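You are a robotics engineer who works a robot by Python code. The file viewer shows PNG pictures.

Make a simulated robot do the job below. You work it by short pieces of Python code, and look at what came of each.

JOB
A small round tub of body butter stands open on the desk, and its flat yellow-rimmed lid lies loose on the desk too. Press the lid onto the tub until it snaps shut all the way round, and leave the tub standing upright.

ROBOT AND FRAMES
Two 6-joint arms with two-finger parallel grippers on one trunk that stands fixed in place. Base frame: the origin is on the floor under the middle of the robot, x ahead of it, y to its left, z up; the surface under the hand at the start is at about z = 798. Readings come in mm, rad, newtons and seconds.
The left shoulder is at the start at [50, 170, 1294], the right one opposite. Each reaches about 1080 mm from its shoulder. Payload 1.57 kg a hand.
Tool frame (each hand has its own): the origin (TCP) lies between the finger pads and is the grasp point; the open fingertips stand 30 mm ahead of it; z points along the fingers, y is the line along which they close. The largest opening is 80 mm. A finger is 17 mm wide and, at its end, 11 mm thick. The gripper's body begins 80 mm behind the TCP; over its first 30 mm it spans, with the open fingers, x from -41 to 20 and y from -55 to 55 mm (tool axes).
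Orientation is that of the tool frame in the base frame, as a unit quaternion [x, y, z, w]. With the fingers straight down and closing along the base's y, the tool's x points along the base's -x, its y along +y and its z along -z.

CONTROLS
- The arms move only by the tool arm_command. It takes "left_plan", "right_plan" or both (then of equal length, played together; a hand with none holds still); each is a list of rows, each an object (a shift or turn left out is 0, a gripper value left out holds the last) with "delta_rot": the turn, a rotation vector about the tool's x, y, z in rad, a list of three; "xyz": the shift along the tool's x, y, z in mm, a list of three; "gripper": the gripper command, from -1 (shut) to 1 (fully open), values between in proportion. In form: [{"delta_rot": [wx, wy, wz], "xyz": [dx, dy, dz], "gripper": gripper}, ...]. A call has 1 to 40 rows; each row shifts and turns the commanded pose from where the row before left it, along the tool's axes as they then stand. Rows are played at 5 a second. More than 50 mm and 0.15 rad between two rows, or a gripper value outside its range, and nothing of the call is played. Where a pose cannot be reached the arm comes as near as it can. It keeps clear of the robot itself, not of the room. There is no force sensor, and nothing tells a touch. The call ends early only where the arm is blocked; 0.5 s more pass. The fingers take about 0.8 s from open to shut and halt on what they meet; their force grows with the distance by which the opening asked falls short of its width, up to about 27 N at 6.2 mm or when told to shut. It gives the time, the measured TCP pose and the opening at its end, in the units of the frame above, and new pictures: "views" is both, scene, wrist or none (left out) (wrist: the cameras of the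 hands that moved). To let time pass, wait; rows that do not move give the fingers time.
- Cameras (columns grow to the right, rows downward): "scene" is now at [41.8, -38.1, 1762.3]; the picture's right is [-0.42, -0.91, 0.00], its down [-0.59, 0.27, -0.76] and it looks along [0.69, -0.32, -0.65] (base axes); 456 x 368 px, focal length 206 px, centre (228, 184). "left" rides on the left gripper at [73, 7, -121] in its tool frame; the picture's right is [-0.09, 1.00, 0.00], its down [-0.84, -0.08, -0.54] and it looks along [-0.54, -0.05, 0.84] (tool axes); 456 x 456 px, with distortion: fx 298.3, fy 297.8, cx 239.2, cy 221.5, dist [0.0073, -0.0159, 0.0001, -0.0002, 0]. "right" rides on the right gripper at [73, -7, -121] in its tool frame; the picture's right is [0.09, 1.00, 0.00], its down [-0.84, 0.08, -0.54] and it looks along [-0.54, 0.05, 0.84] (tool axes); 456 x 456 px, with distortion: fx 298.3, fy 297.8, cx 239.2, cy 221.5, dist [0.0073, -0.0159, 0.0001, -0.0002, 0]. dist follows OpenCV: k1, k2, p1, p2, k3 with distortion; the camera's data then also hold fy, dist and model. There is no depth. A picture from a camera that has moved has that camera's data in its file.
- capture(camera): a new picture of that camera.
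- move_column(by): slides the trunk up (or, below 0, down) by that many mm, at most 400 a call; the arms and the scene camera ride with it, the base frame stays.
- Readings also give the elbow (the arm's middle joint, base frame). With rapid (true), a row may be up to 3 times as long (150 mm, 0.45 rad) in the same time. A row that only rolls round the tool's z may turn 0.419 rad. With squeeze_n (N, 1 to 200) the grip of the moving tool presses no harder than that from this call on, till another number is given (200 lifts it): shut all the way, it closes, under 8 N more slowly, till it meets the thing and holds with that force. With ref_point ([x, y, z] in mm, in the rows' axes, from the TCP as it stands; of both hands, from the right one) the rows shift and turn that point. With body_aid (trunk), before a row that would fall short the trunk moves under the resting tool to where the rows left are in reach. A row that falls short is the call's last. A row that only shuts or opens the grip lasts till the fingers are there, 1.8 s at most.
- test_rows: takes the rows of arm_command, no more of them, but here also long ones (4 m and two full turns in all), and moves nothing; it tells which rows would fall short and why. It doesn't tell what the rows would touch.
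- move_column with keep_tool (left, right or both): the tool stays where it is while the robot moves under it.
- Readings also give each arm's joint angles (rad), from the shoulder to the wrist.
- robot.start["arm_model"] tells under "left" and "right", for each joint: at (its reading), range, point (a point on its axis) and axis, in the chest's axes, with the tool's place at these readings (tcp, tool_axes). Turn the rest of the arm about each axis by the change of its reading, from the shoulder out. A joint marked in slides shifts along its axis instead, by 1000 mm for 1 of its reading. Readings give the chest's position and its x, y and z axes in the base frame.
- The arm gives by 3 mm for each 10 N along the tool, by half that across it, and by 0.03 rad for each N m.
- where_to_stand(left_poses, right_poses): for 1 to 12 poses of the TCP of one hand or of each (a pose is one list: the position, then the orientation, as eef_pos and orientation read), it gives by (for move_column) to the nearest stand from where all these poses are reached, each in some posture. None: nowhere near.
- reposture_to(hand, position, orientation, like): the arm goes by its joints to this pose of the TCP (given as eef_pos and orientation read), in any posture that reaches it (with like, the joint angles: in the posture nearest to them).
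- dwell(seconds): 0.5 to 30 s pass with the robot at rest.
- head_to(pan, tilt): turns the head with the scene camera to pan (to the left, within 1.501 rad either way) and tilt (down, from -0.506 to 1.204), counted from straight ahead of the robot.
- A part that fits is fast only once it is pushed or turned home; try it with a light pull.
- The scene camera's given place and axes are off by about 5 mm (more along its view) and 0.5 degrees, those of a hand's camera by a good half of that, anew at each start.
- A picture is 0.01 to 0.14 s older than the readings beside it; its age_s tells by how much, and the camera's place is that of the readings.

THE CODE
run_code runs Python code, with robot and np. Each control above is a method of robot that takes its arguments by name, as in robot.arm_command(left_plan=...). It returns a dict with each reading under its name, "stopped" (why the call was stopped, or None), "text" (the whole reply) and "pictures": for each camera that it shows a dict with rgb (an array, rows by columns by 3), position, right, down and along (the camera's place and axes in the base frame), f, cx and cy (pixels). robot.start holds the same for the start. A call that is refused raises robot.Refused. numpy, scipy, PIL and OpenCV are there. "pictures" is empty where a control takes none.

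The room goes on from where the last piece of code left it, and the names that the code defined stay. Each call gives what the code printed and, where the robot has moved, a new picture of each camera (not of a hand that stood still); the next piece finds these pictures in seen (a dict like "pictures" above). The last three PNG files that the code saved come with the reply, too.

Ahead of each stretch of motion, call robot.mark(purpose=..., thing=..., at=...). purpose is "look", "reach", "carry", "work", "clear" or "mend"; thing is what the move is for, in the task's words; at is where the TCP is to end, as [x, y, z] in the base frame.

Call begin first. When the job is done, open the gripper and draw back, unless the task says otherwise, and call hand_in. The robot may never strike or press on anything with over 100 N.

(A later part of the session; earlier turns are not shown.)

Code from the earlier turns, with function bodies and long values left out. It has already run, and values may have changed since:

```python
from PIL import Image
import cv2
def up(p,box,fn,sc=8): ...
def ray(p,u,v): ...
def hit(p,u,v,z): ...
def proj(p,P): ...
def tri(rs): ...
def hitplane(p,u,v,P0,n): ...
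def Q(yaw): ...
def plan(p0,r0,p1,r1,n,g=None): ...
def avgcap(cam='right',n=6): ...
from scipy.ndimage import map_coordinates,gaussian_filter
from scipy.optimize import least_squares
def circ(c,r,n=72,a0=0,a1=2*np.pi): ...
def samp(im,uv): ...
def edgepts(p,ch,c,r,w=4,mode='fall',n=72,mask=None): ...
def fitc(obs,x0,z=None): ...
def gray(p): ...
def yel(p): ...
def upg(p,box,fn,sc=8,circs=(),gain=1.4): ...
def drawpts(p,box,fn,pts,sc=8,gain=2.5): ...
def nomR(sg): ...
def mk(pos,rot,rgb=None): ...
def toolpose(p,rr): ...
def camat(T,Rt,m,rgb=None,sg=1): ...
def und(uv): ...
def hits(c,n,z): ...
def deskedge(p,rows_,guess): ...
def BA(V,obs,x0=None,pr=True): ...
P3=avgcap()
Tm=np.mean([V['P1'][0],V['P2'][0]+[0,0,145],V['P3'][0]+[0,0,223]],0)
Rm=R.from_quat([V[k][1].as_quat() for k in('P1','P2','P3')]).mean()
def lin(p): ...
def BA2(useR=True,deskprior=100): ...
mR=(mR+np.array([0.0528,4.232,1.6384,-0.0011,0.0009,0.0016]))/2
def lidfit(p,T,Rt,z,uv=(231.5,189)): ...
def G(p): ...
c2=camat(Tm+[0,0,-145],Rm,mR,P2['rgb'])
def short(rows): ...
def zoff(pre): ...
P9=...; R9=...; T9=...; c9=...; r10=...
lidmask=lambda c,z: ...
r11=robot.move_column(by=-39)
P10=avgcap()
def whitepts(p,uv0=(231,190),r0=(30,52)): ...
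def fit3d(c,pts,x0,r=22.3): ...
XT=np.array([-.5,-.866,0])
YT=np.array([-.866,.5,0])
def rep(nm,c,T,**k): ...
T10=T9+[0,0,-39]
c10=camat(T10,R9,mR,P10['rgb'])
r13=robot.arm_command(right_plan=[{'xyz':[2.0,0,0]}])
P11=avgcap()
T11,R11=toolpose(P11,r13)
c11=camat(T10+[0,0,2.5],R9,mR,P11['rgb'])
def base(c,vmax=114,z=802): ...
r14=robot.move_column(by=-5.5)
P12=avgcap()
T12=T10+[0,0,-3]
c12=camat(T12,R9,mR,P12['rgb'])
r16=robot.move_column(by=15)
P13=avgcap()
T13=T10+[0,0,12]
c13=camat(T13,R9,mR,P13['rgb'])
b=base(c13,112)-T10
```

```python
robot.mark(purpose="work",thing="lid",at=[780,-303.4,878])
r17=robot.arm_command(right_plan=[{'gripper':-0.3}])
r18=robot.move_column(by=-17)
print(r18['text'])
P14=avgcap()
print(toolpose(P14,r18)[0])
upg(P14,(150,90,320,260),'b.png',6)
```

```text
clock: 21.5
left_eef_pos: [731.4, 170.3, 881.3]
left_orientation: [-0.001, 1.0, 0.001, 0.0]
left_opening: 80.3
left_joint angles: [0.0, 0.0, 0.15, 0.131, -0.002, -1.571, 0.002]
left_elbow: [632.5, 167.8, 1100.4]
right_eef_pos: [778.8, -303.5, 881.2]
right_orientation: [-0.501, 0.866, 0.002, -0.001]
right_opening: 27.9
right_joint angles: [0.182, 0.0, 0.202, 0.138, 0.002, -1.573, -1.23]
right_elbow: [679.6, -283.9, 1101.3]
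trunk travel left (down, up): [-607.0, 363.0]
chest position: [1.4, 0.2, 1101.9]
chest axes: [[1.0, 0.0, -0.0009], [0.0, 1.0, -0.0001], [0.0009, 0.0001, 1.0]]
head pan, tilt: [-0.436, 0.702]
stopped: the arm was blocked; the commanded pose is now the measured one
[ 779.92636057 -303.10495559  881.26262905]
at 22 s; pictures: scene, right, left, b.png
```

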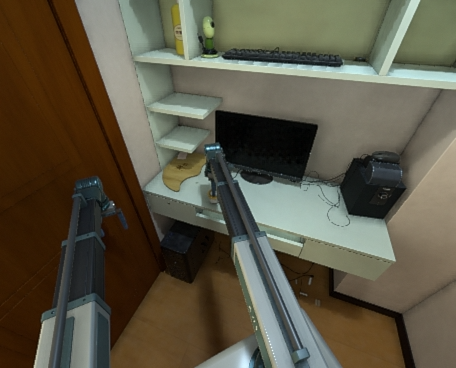

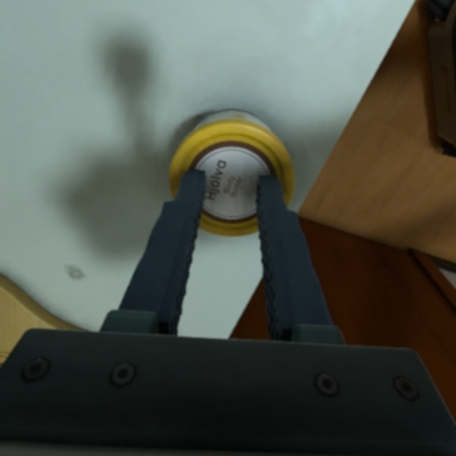

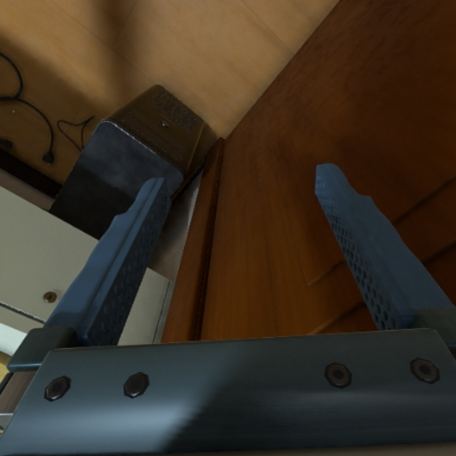

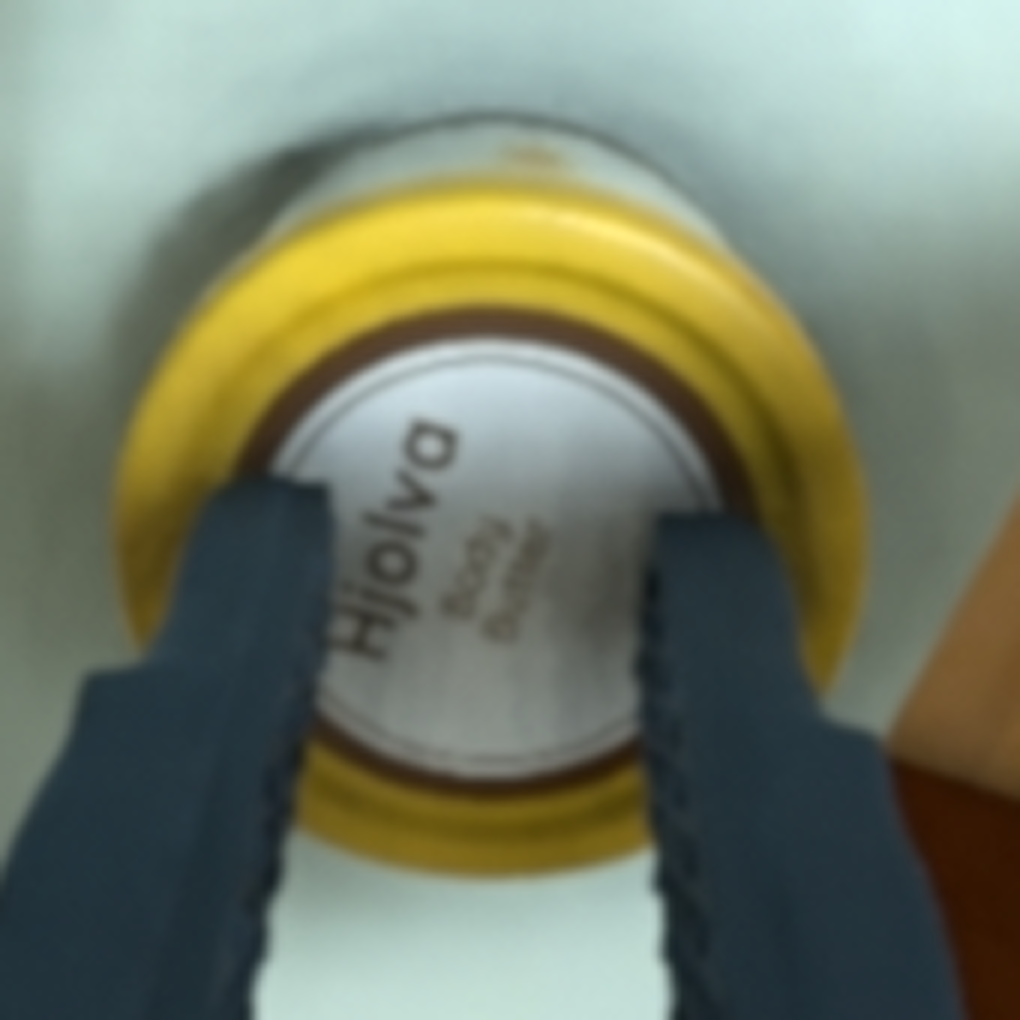

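```python
def rep2(nm,c,T,uv0,sel):
    pts=whitepts(c,uv0=uv0);pts=pts[[sel(p) for p in pts]]
    x,e=fit3d(c,pts,np.array(T)+[0,0,-31]);N=np.array([x[3],x[4],0])
    print(nm,len(pts),'rel tool x,y,z',((x[:3]-T)@XT).round(2),((x[:3]-T)@YT).round(2),(x[2]-T[2]).round(2),'lean',np.degrees(N@XT).round(2),np.degrees(N@YT).round(2),'err',e.round(3));return x,pts
sel=lambda p:(p[1]<164) or (p[1]>205 and 208<p[0]<252)
T14=T10+[0,0,6.4];c14=camat(T14,R9,mR,P14['rgb'])
x,pts=rep2('pressed',c14,T14,(232,182),sel)
rep2('before',c13,T13,(232,178),lambda p:(p[1]<160) or (p[1]>200 and 208<p[0]<252))
b=base(c14,114)-T10;print('tub base rel tool',(b@XT).round(2),(b@YT).round(2))
# desk edge and board corner give the camera's own height
for nm,p in (('P9',P9),('P10',P10),('P11',P11),('P12',P12),('P13',P13),('P14',P14)):
    T={'P9':T9,'P10':T10,'P11':T10+[0,0,2.5],'P12':T12,'P13':T13,'P14':T14}[nm]
    c=camat(T,R9,mR,p['rgb']);u0={'P9':391,'P10':417,'P11':418,'P12':422,'P13':410,'P14':414}[nm]
    e=deskedge(p,range(10,150,10),lambda v:u0-v*(0.51 if nm=='P9' else 0.545))
    H=np.array([hit(c,*uv,798) for uv in e]);print(nm,(((H-T10)@np.array([.7071,-.7071,0]))).mean().round(2),(((H-T10)@np.array([.7071,-.7071,0]))).std().round(2))
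for r in (r10,r11,r13,r14,r16,r18):print(r['chest position'],r['trunk travel left (down, up)'],r['chest axes'][2],r['left_eef_pos'][2],r['right_eef_pos'][2])
```

```text
pressed 49 rel tool x,y,z -0.29 -0.07 -31.0 lean 0.54 0.29 err 0.026
before 49 rel tool x,y,z -0.59 -0.25 -37.21 lean 0.55 0.24 err 0.011
tub base rel tool -1.5 -0.69
P9 -64.41 0.12
P10 -63.85 0.11
P11 -64.87 0.12
P12 -64.98 0.13
P13 -65.11 0.24
P14 -65.05 0.21
[1.2, 0.1, 1136.0] [-641.0, 329.0] [0.0017, -0.0002, 1.0] 914.8 913.9
[1.4, -0.5, 1095.2] [-602.0, 368.0] [0.0013, 0.0, 1.0] 875.5 873.6
[1.6, -0.5, 1098.0] [-604.0, 366.0] [0.0017, -0.0002, 1.0] 877.2 877.5
[2.5, 0.0, 1092.1] [-599.0, 371.0] [0.0016, -0.0002, 1.0] 871.6 871.5
[1.0, -0.7, 1107.9] [-614.0, 356.0] [0.0018, -0.0002, 1.0] 886.9 886.6
[1.4, 0.2, 1101.9] [-607.0, 363.0] [0.0009, 0.0001, 1.0] 881.3 881.2
at 22 s; pictures: none, as the robot has not moved
```

```python
r19=robot.move_column(by=-0.6)
print(r19['text'])
P15=avgcap()
c15=camat(T14,R9,mR,P15['rgb'])
x,pts=rep2('pressed',c15,T14,(232,182),sel)
b=base(c15,114)-T10;print('tub base rel tool',(b@XT).round(2),(b@YT).round(2))
e=deskedge(P15,range(10,150,10),lambda v:414-v*0.545);H=np.array([hit(c15,*uv,798) for uv in e]);print((((H-T10)@np.array([.7071,-.7071,0]))).mean().round(2))
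upg(P15,(150,90,320,260),'b.png',6)
```

```text
clock: 22.0
left_eef_pos: [731.5, 170.4, 881.3]
left_orientation: [-0.001, 1.0, 0.001, 0.0]
left_opening: 80.3
left_joint angles: [0.0, 0.0, 0.15, 0.131, -0.002, -1.571, 0.002]
left_elbow: [632.5, 167.8, 1100.4]
right_eef_pos: [778.9, -303.5, 881.2]
right_orientation: [-0.501, 0.866, 0.002, -0.001]
right_opening: 27.9
right_joint angles: [0.182, 0.0, 0.202, 0.138, 0.0, -1.573, -1.23]
right_elbow: [679.6, -283.9, 1101.3]
trunk travel left (down, up): [-606.0, 364.0]
chest position: [1.4, 0.2, 1101.9]
chest axes: [[1.0, 0.0, -0.0009], [0.0, 1.0, -0.0001], [0.0009, 0.0001, 1.0]]
head pan, tilt: [-0.436, 0.702]
pressed 49 rel tool x,y,z -0.29 -0.05 -31.0 lean 0.58 0.22 err 0.016
tub base rel tool -1.51 -0.68
-65.05
at 22 s; pictures: scene, b.png
```

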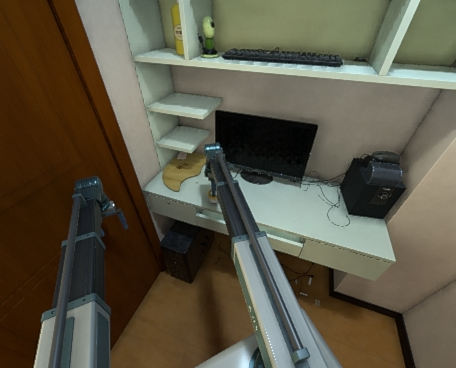

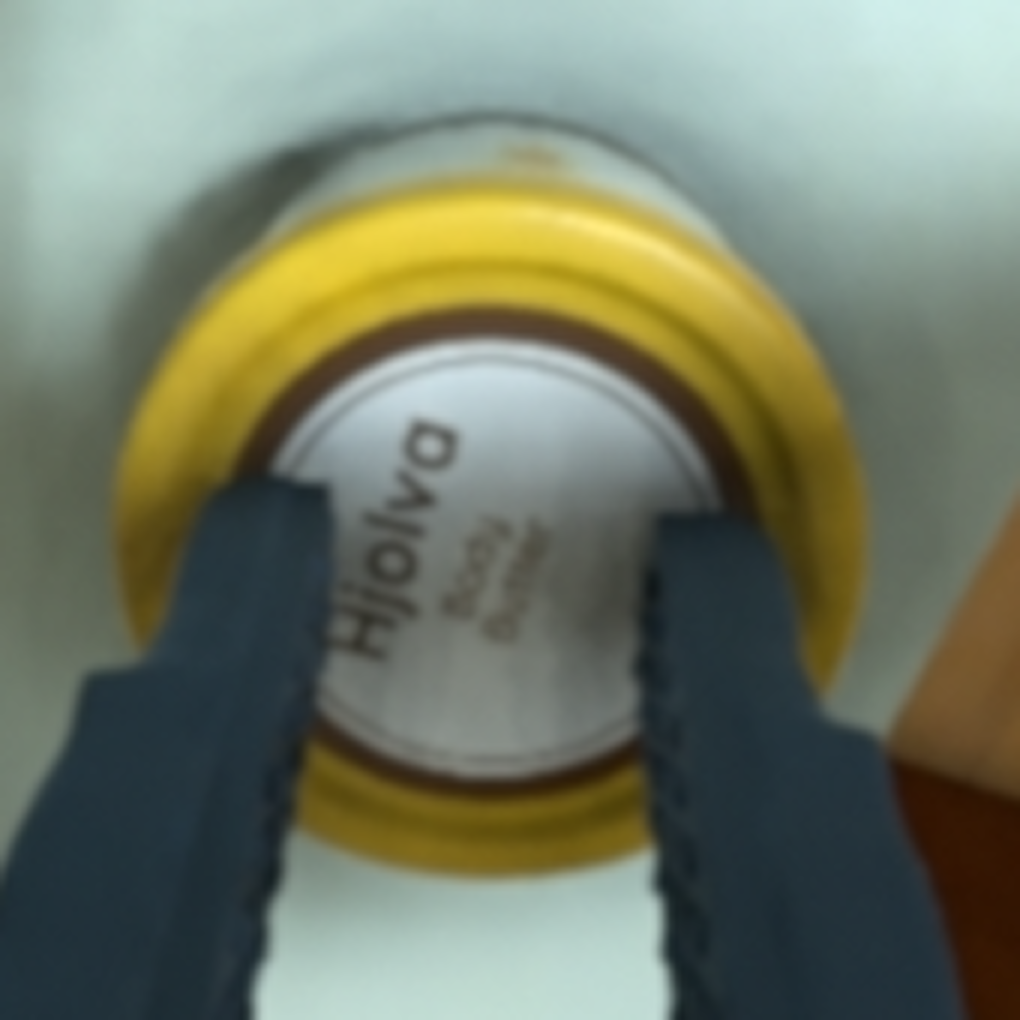

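```python
def probe():
    p=avgcap(n=4);c=camat(T14,R9,mR,p['rgb'])
    rep2('   lid',c,T14,(232,182),sel)
    b=base(c,115)-T10
    e=deskedge(p,range(10,150,10),lambda v:414-v*0.545);H=np.array([hit(c,*uv,798) for uv in e]);ed=(((H-T10)@np.array([.7071,-.7071,0]))).mean()
    print('   tub base',(b@XT).round(2),(b@YT).round(2),'desk edge',ed.round(2));return p,ed
for i in range(2):
    r=robot.move_column(by=-1.5)
    print(r['clock'],r['right_eef_pos'],r['left_eef_pos'][2],r['trunk travel left (down, up)'],r['chest position'],r['chest axes'][2],r['stopped'])
    P16,ed=probe()
    if r['stopped'] or r['chest axes'][2][0]<=0.0005 or abs(ed+65.05)>0.4:break
upg(P16,(150,90,320,260),'b.png',6)
```

```text
22.7 [778.7, -303.4, 880.9] 878.7 [-605.0, 365.0] [-1.1, 0.9, 1099.8] [-0.0008, 0.0007, 1.0] None
   lid 49 rel tool x,y,z -0.27 -0.06 -30.77 lean 0.46 0.16 err 0.023
   tub base -1.57 -0.61 desk edge -65.43
at 23 s; pictures: scene, b.png
```

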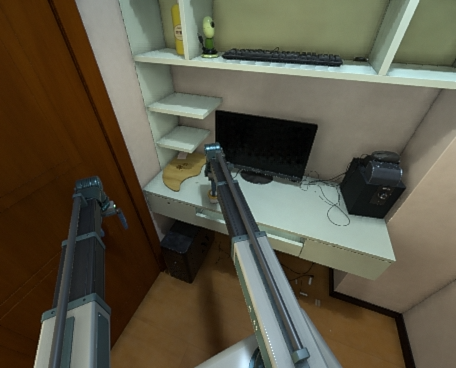

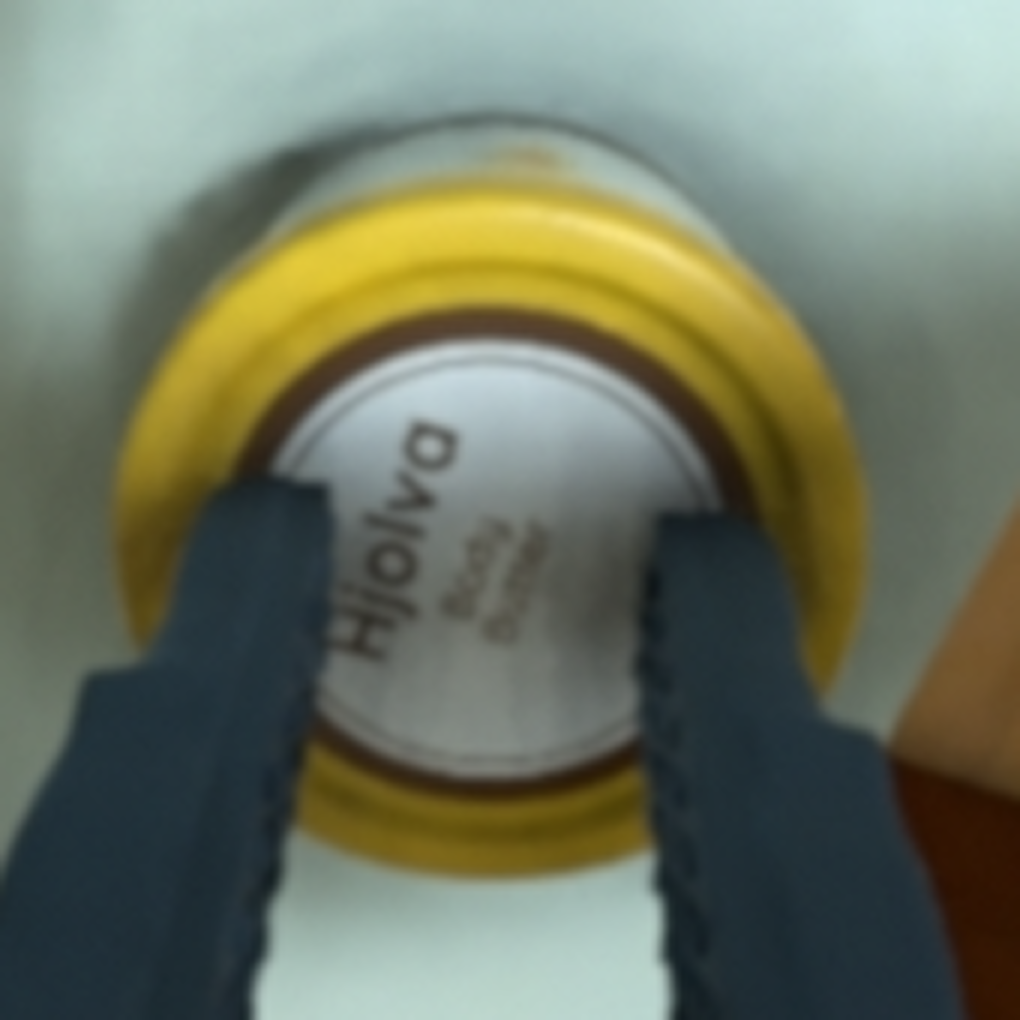

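```python
robot.mark(purpose="clear",thing="lid",at=[780,-303.4,887])
r20=robot.move_column(by=8.9)
r21=robot.arm_command(right_plan=[{'gripper':1}])
for r in (r20,r21):print(r['clock'],r['right_eef_pos'],r['right_orientation'],r['left_eef_pos'][2],r['trunk travel left (down, up)'],r['chest position'],r['chest axes'][2],r['stopped'])
P17=avgcap()
c17=camat(T13,R9,mR,P17['rgb'])
for nm,c in (('before',c13),('after',c17)):
    rep(nm,c,T13,uv0=(232,178))
    b=base(c,112)-T10
    e=deskedge(c,range(10,150,10),lambda v:410-v*0.545);H=np.array([hit(c,*uv,798) for uv in e]);ed=(((H-T10)@np.array([.7071,-.7071,0]))).mean()
    print('   tub base',(b@XT).round(2),(b@YT).round(2),'desk edge',ed.round(2))
im=np.hstack([np.clip(p['rgb'][95:245,160:305]*1.4,0,255) for p in (P13,P17)]).astype(np.uint8)
Image.fromarray(cv2.resize(im,None,fx=5,fy=5,interpolation=cv2.INTER_CUBIC)).save('b.png')
```

```text
23.4 [780.2, -304.6, 886.6] [-0.501, 0.866, 0.002, 0.0] 886.8 [-613.0, 357.0] [0.7, -0.2, 1107.3] [0.0016, -0.0002, 1.0] None
24.8 [780.0, -304.4, 886.3] [-0.5, 0.866, 0.003, -0.002] 887.3 [-613.0, 357.0] [2.2, 0.0, 1107.3] [0.0017, -0.0002, 1.0] None
before centre [ 781.09 -301.72  849.74] rel tool x,y,z -0.58 -0.25 -37.16 normal lean to +x,+y deg 0.51 0.11 err 0.015
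   tub base -1.47 -0.72 desk edge -65.11
after centre [ 780.75 -301.71  850.24] rel tool x,y,z -0.42 0.05 -36.66 normal lean to +x,+y deg 0.76 0.48 err 0.018
   tub base -1.94 -0.58 desk edge -65.07
at 25 s; pictures: scene, right, left, b.png
```

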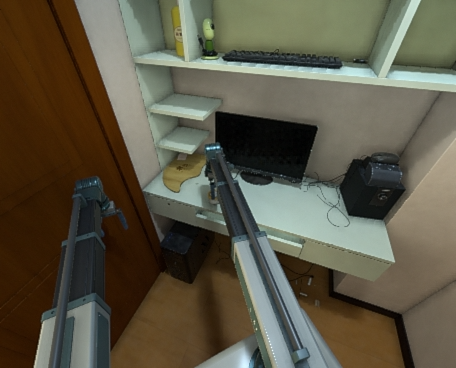

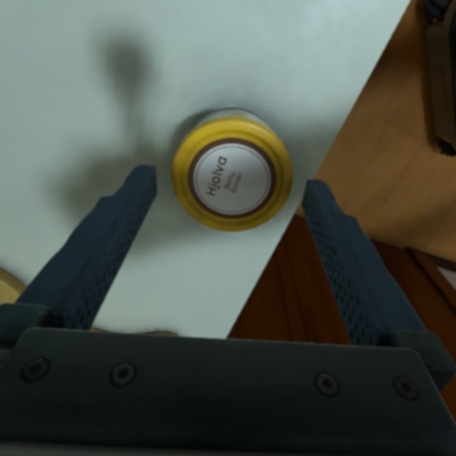

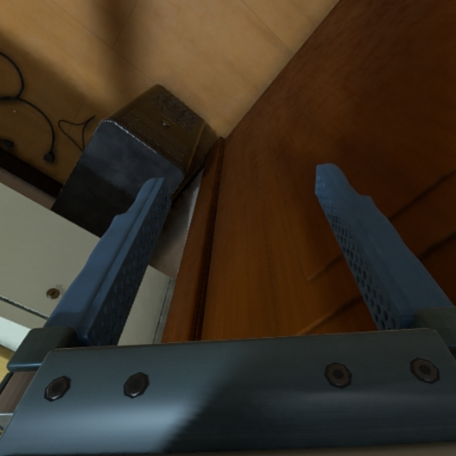

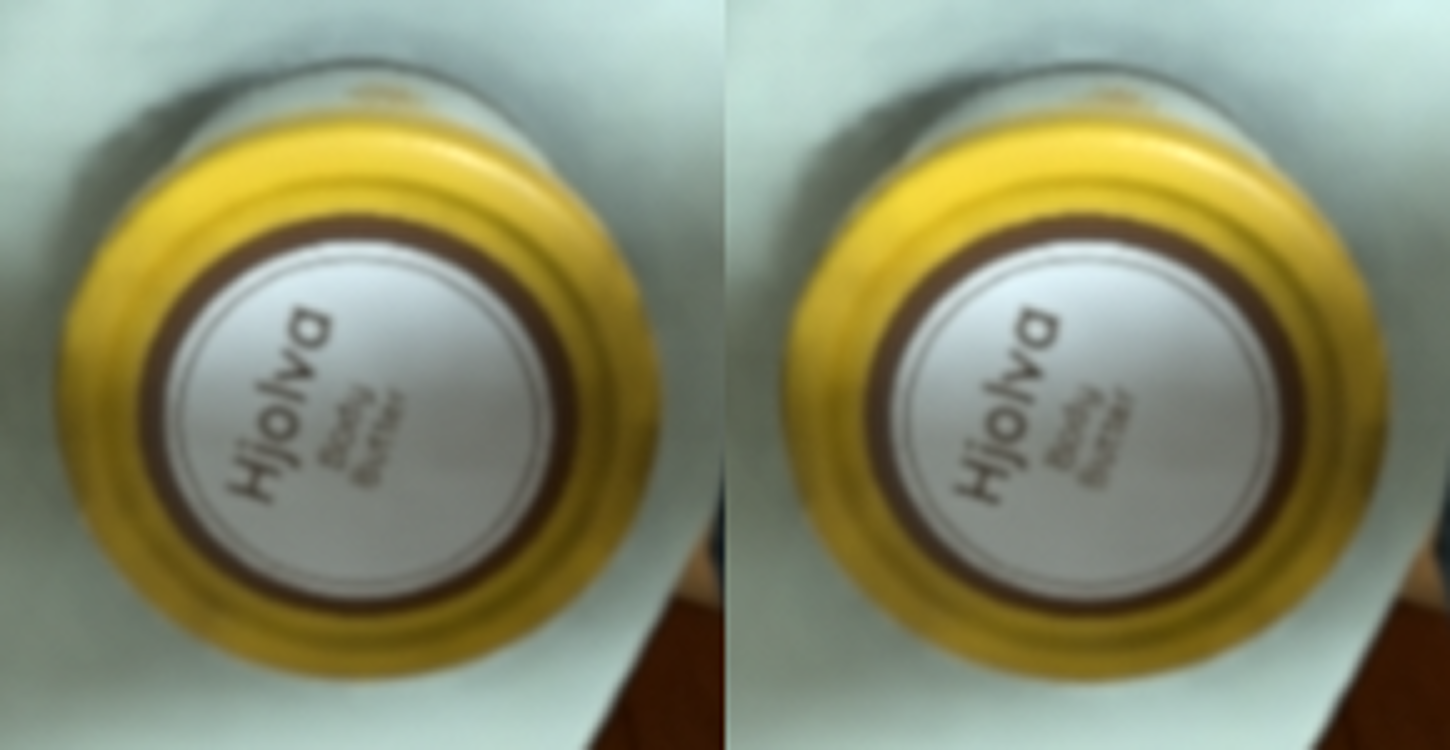

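```python
robot.mark(purpose="reach",thing="lid",at=[780,-303.8,872.5])
r22=robot.move_column(by=-14)
r23=robot.arm_command(right_plan=[{'gripper':-1}],squeeze_n=12)
P18=avgcap()
robot.mark(purpose="work",thing="lid (light pull to try it)",at=[780,-303.8,877.5])
r24=robot.move_column(by=5)
P19=avgcap()
for r in (r22,r23,r24):print(r['clock'],r['right_eef_pos'],r['right_opening'],r['trunk travel left (down, up)'],r['chest axes'][2],r['stopped'])
for nm,p in (('gripped',P18),('lifted',P19)):
    c=camat(T12,R9,mR,p['rgb']);rep(nm,c,T12)
    b=base(c,117)-T10;print('   tub base (as if not lifted)',(b@XT).round(2),(b@YT).round(2))
im=np.hstack([np.clip(p['rgb'][90:170,160:305]*1.4,0,255) for p in (P18,P19)]).astype(np.uint8)
Image.fromarray(cv2.resize(im,None,fx=6,fy=6,interpolation=cv2.INTER_CUBIC)).save('b.png')
```

```text
25.5 [780.0, -304.8, 872.7] 79.9 [-599.0, 371.0] [0.0018, -0.0002, 1.0] None
26.8 [781.3, -303.8, 872.1] 70.6 [-599.0, 371.0] [0.0017, -0.0002, 1.0] None
27.4 [780.9, -302.0, 878.2] 70.6 [-604.0, 366.0] [0.0017, -0.0002, 1.0] None
gripped centre [ 780.73 -302.46  849.05] rel tool x,y,z 0.24 -0.3 -22.86 normal lean to +x,+y deg 0.6 0.06 err 0.017
   tub base (as if not lifted) -0.94 -0.95
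lifted centre [ 780.74 -302.42  848.96] rel tool x,y,z 0.2 -0.3 -22.94 normal lean to +x,+y deg 0.7 0.01 err 0.021
   tub base (as if not lifted) -0.64 -2.08
at 27 s; pictures: scene, right, left, b.png
```

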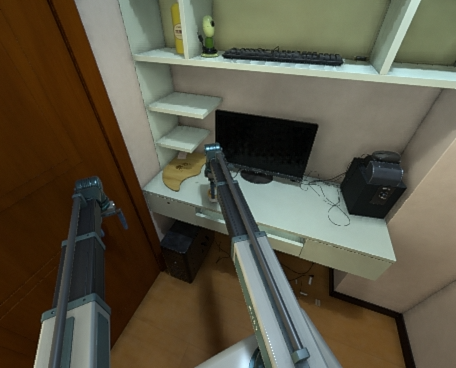

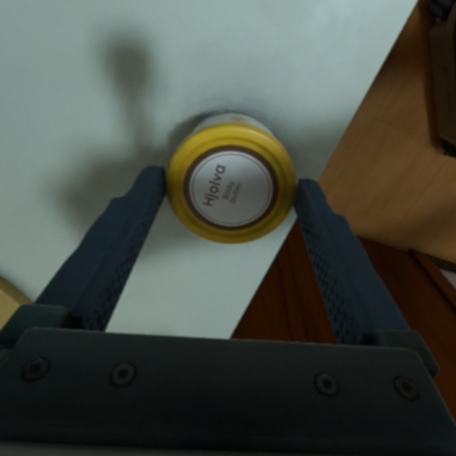

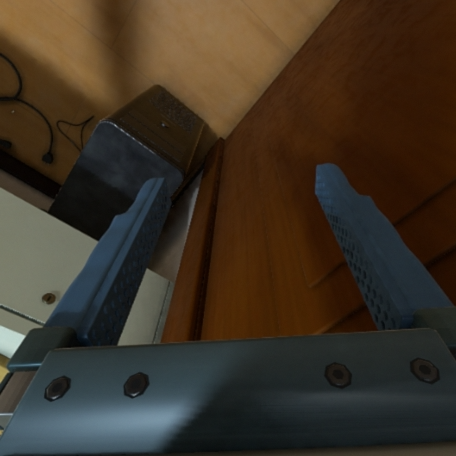

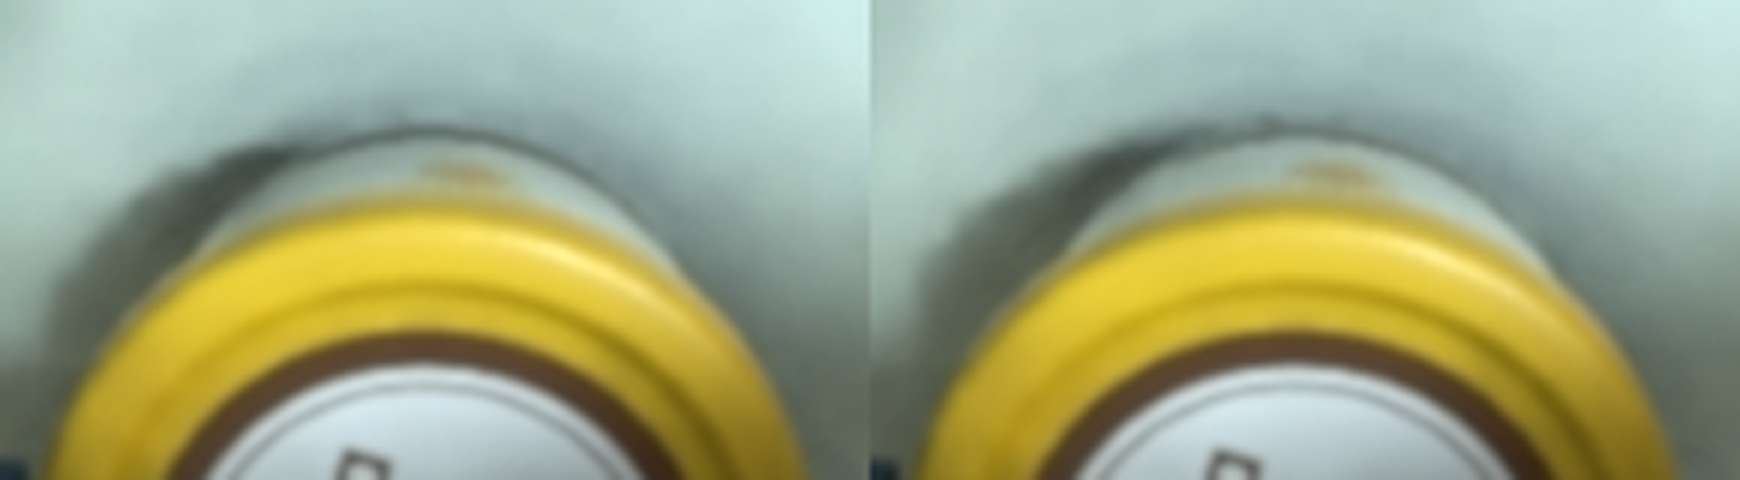

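```python
def dot(p):
    a=np.asarray(p['rgb'],float);y=(a[...,0]-a[...,2]);sub=y[114:121,226:248];w=np.clip(sub-np.median(y[115:119,220:226])-4,0,None)
    vv,uu=np.mgrid[114:121,226:248];return (uu*w).sum()/w.sum(),(vv*w).sum()/w.sum()
def outline(p):
    g=G(p);o=[]
    for u in range(222,246,3):
        vs=np.arange(111,117,.05);pr=samp(g,np.c_[np.full(len(vs),u),vs]);o.append(vs[np.gradient(pr).argmax()])
    return np.mean(o)
print('dot',dot(P18),dot(P19),'outline row',outline(P18),outline(P19))
c=camat(T12,R9,mR);Pd=hit(c,*dot(P18),820);print('dot if the tub had stayed on the desk',proj(c,Pd-[0,0,5]))
for p,u0 in ((P18,421),(P19,417)):
    e=deskedge(p,range(10,150,10),lambda v:u0-v*0.545);print('desk edge col',e[:,0].mean().round(2))
```

```text
dot (np.float64(236.86627623230845), np.float64(118.72816007808686)) (np.float64(236.78010299625467), np.float64(118.69508426966291)) outline row 113.36249999999987 113.29374999999987
dot if the tub had stayed on the desk [[236.91164247 116.53201893]]
desk edge col 380.57
desk edge col 375.89
at 27 s; pictures: none, as the robot has not moved
```

```python
robot.mark(purpose="carry",thing="tub",at=[780,-303.8,872.5])
r25=robot.move_column(by=-4.9)
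robot.mark(purpose="clear",thing="tub",at=[780,-303.8,972])
r26=robot.arm_command(right_plan=[{'gripper':1}],squeeze_n=200)
r27=robot.move_column(by=100)
for r in (r25,r26,r27):print(r['clock'],r['right_eef_pos'],r['right_opening'],r['trunk travel left (down, up)'],r['chest axes'][2],r['stopped'])
P20=avgcap();T20,R20=toolpose(P20,r27);c20=camat(T20,R20,mR,P20['rgb'])
uv0=proj(c20,[780,-303.5,849.7])[0]
x,e=fit3d(c20,whitepts(c20,uv0=uv0,r0=(20,34)),np.array([780,-303,850.]));print(x.round(3),np.degrees(x[3:]@XT[:2]),np.degrees(x[3:]@YT[:2]),e)
upg(P20,(175,70,295,190),'a.png',8)
SA=avgcap('scene');u,v=proj(SA,[780,-303,825])[0].astype(int);upg(SA,(u-35,v-30,u+35,v+25),'b.png',12,gain=1.1)
```

```text
28.1 [779.8, -304.1, 871.7] 70.6 [-600.0, 370.0] [0.0018, -0.0002, 1.0] None
28.9 [779.8, -303.8, 871.9] 80.1 [-600.0, 370.0] [0.0017, -0.0002, 1.0] None
30.6 [780.4, -303.8, 972.2] 80.1 [-700.0, 270.0] [0.0018, -0.0002, 1.0] None
[ 779.792 -304.888  853.254    0.005    0.013] -0.7685751026112898 0.12568186542133428 0.034005472858590124
at 31 s; pictures: scene, right, left, a.png, b.png
```

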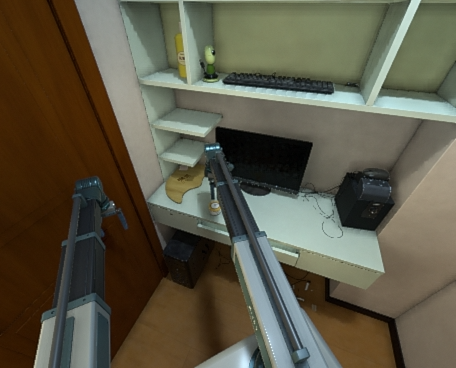

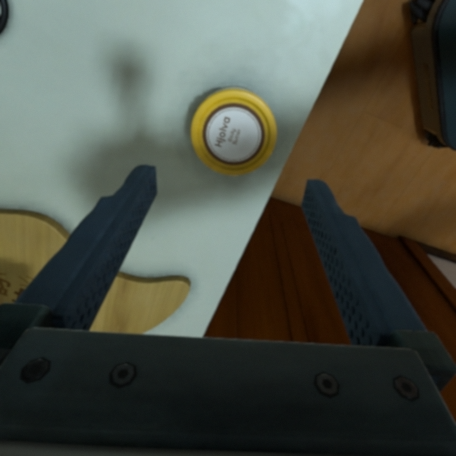

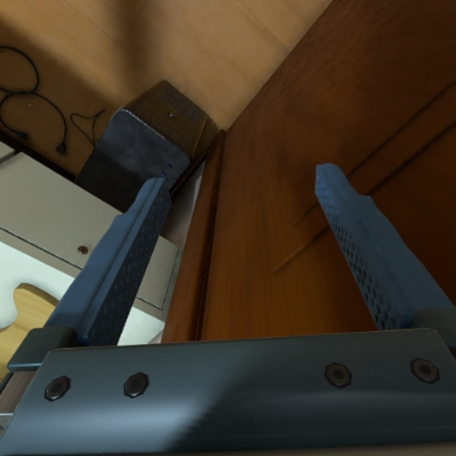

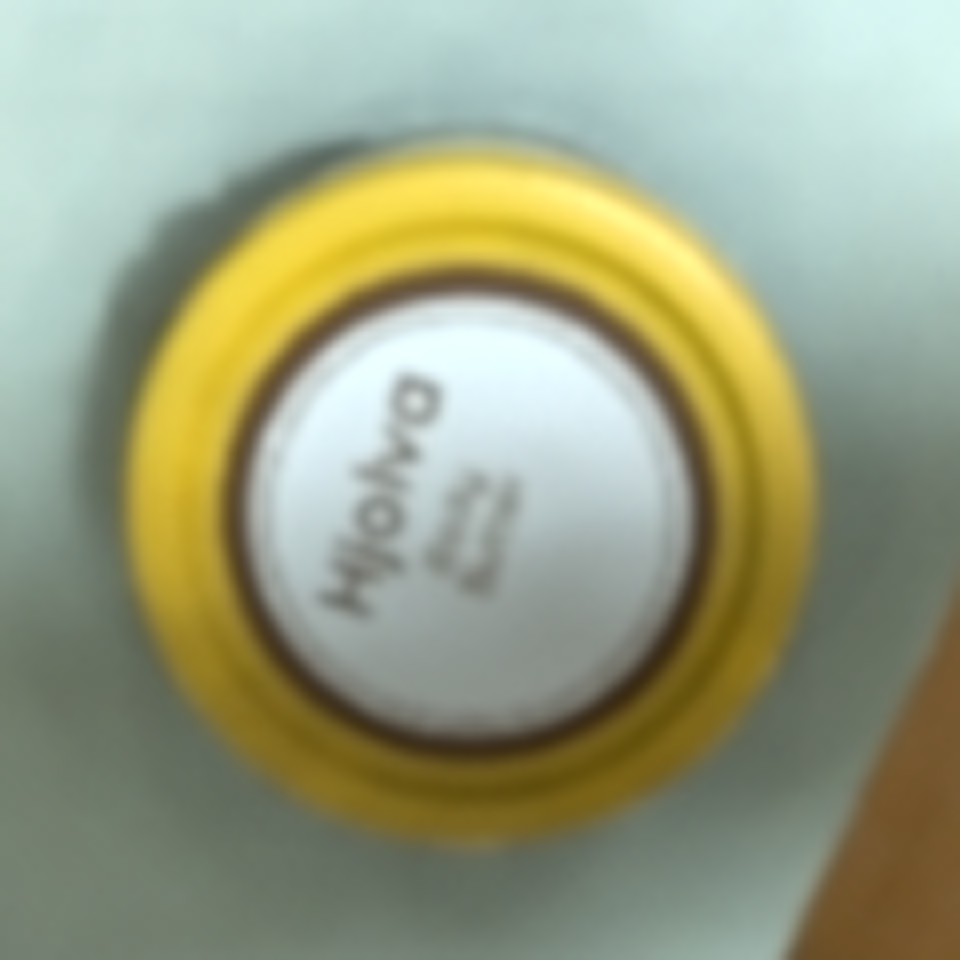

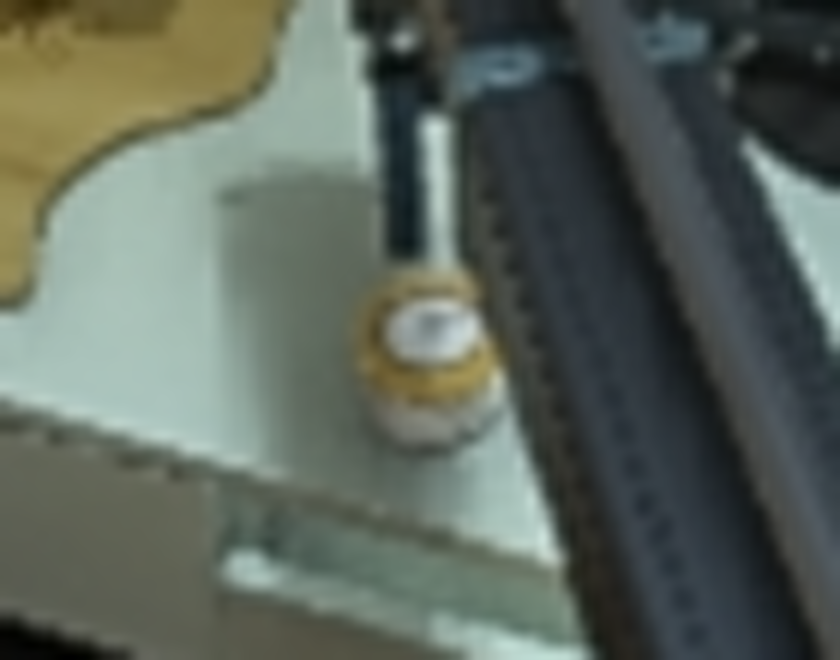

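```python
uv0=proj(c2,[707.5,-438.7,806.8])[0]
x2,e=fit3d(c2,whitepts(c2,uv0=uv0,r0=(20,34)),np.array([707,-438,807.]));print('lid on desk (close view gave 806.8):',x2.round(2),np.degrees(x2[3:]@XT[:2]),np.degrees(x2[3:]@YT[:2]),e)
print('lid on tub (close view gave 849.7):',x.round(2))
```

```text
lid on desk (close view gave 806.8): [ 707.39 -438.77  808.65    0.     -0.  ] 0.036749237223587854 -0.047570759156414066 0.036147041375002686
lid on tub (close view gave 849.7): [ 779.79 -304.89  853.25    0.      0.01]
at 31 s; pictures: none, as the robot has not moved
```

```python
def ringz(c,cc,r=24.2):
    a=np.asarray(c['rgb'],float)/255;ch=gaussian_filter(a[...,0],0.4)
    w=edgepts(c,ch,cc,24,2.5,'min');x,e=fit3d(c,w,np.array(cc,float),r);return x[:3].round(2),np.degrees(x[3:]@XT[:2]).round(2),np.degrees(x[3:]@YT[:2]).round(2)
def rimr(c,cc):
    return fitc([(c,edgepts(c,yel(c),cc,35,3,'fall'))],list(cc)+[35],cc[2])[0]
print('desk far ',ringz(c2,[707.5,-438.5,807]),rimr(c2,[707.5,-438.5,806.8]))
print('tub far  ',ringz(c20,[780,-304,850]),rimr(c20,[780,-304,849.7]))
c3=camat(Tm+[0,0,-223],Rm,mR,P3['rgb'])
print('desk near',ringz(c3,[707.5,-438.5,807]),rimr(c3,[707.5,-438.5,806.8]))
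print('tub near ',ringz(c13,[781,-301.7,850]),rimr(c13,[781,-301.7,849.7]))
print(T20)
```

```text
desk far  (array([ 708.26, -437.01,  801.99]), np.float64(-0.49), np.float64(-0.14)) [ 707.74 -438.62  806.8    35.04]
tub far   (array([ 780.8 , -302.93,  845.76]), np.float64(-0.19), np.float64(0.19)) [ 780.07 -304.61  849.7    35.05]
desk near (array([ 708.91, -436.68,  802.7 ]), np.float64(-0.46), np.float64(0.12)) [ 708.07 -438.8   806.8    35.09]
tub near  (array([ 781.98, -300.05,  846.1 ]), np.float64(-0.68), np.float64(0.65)) [ 780.88 -302.32  849.7    34.74]
[ 780.44202256 -303.55386549  972.25471944]
at 31 s; pictures: none, as the robot has not moved
```

Request:
hand_in()

```text
Handed in.
```

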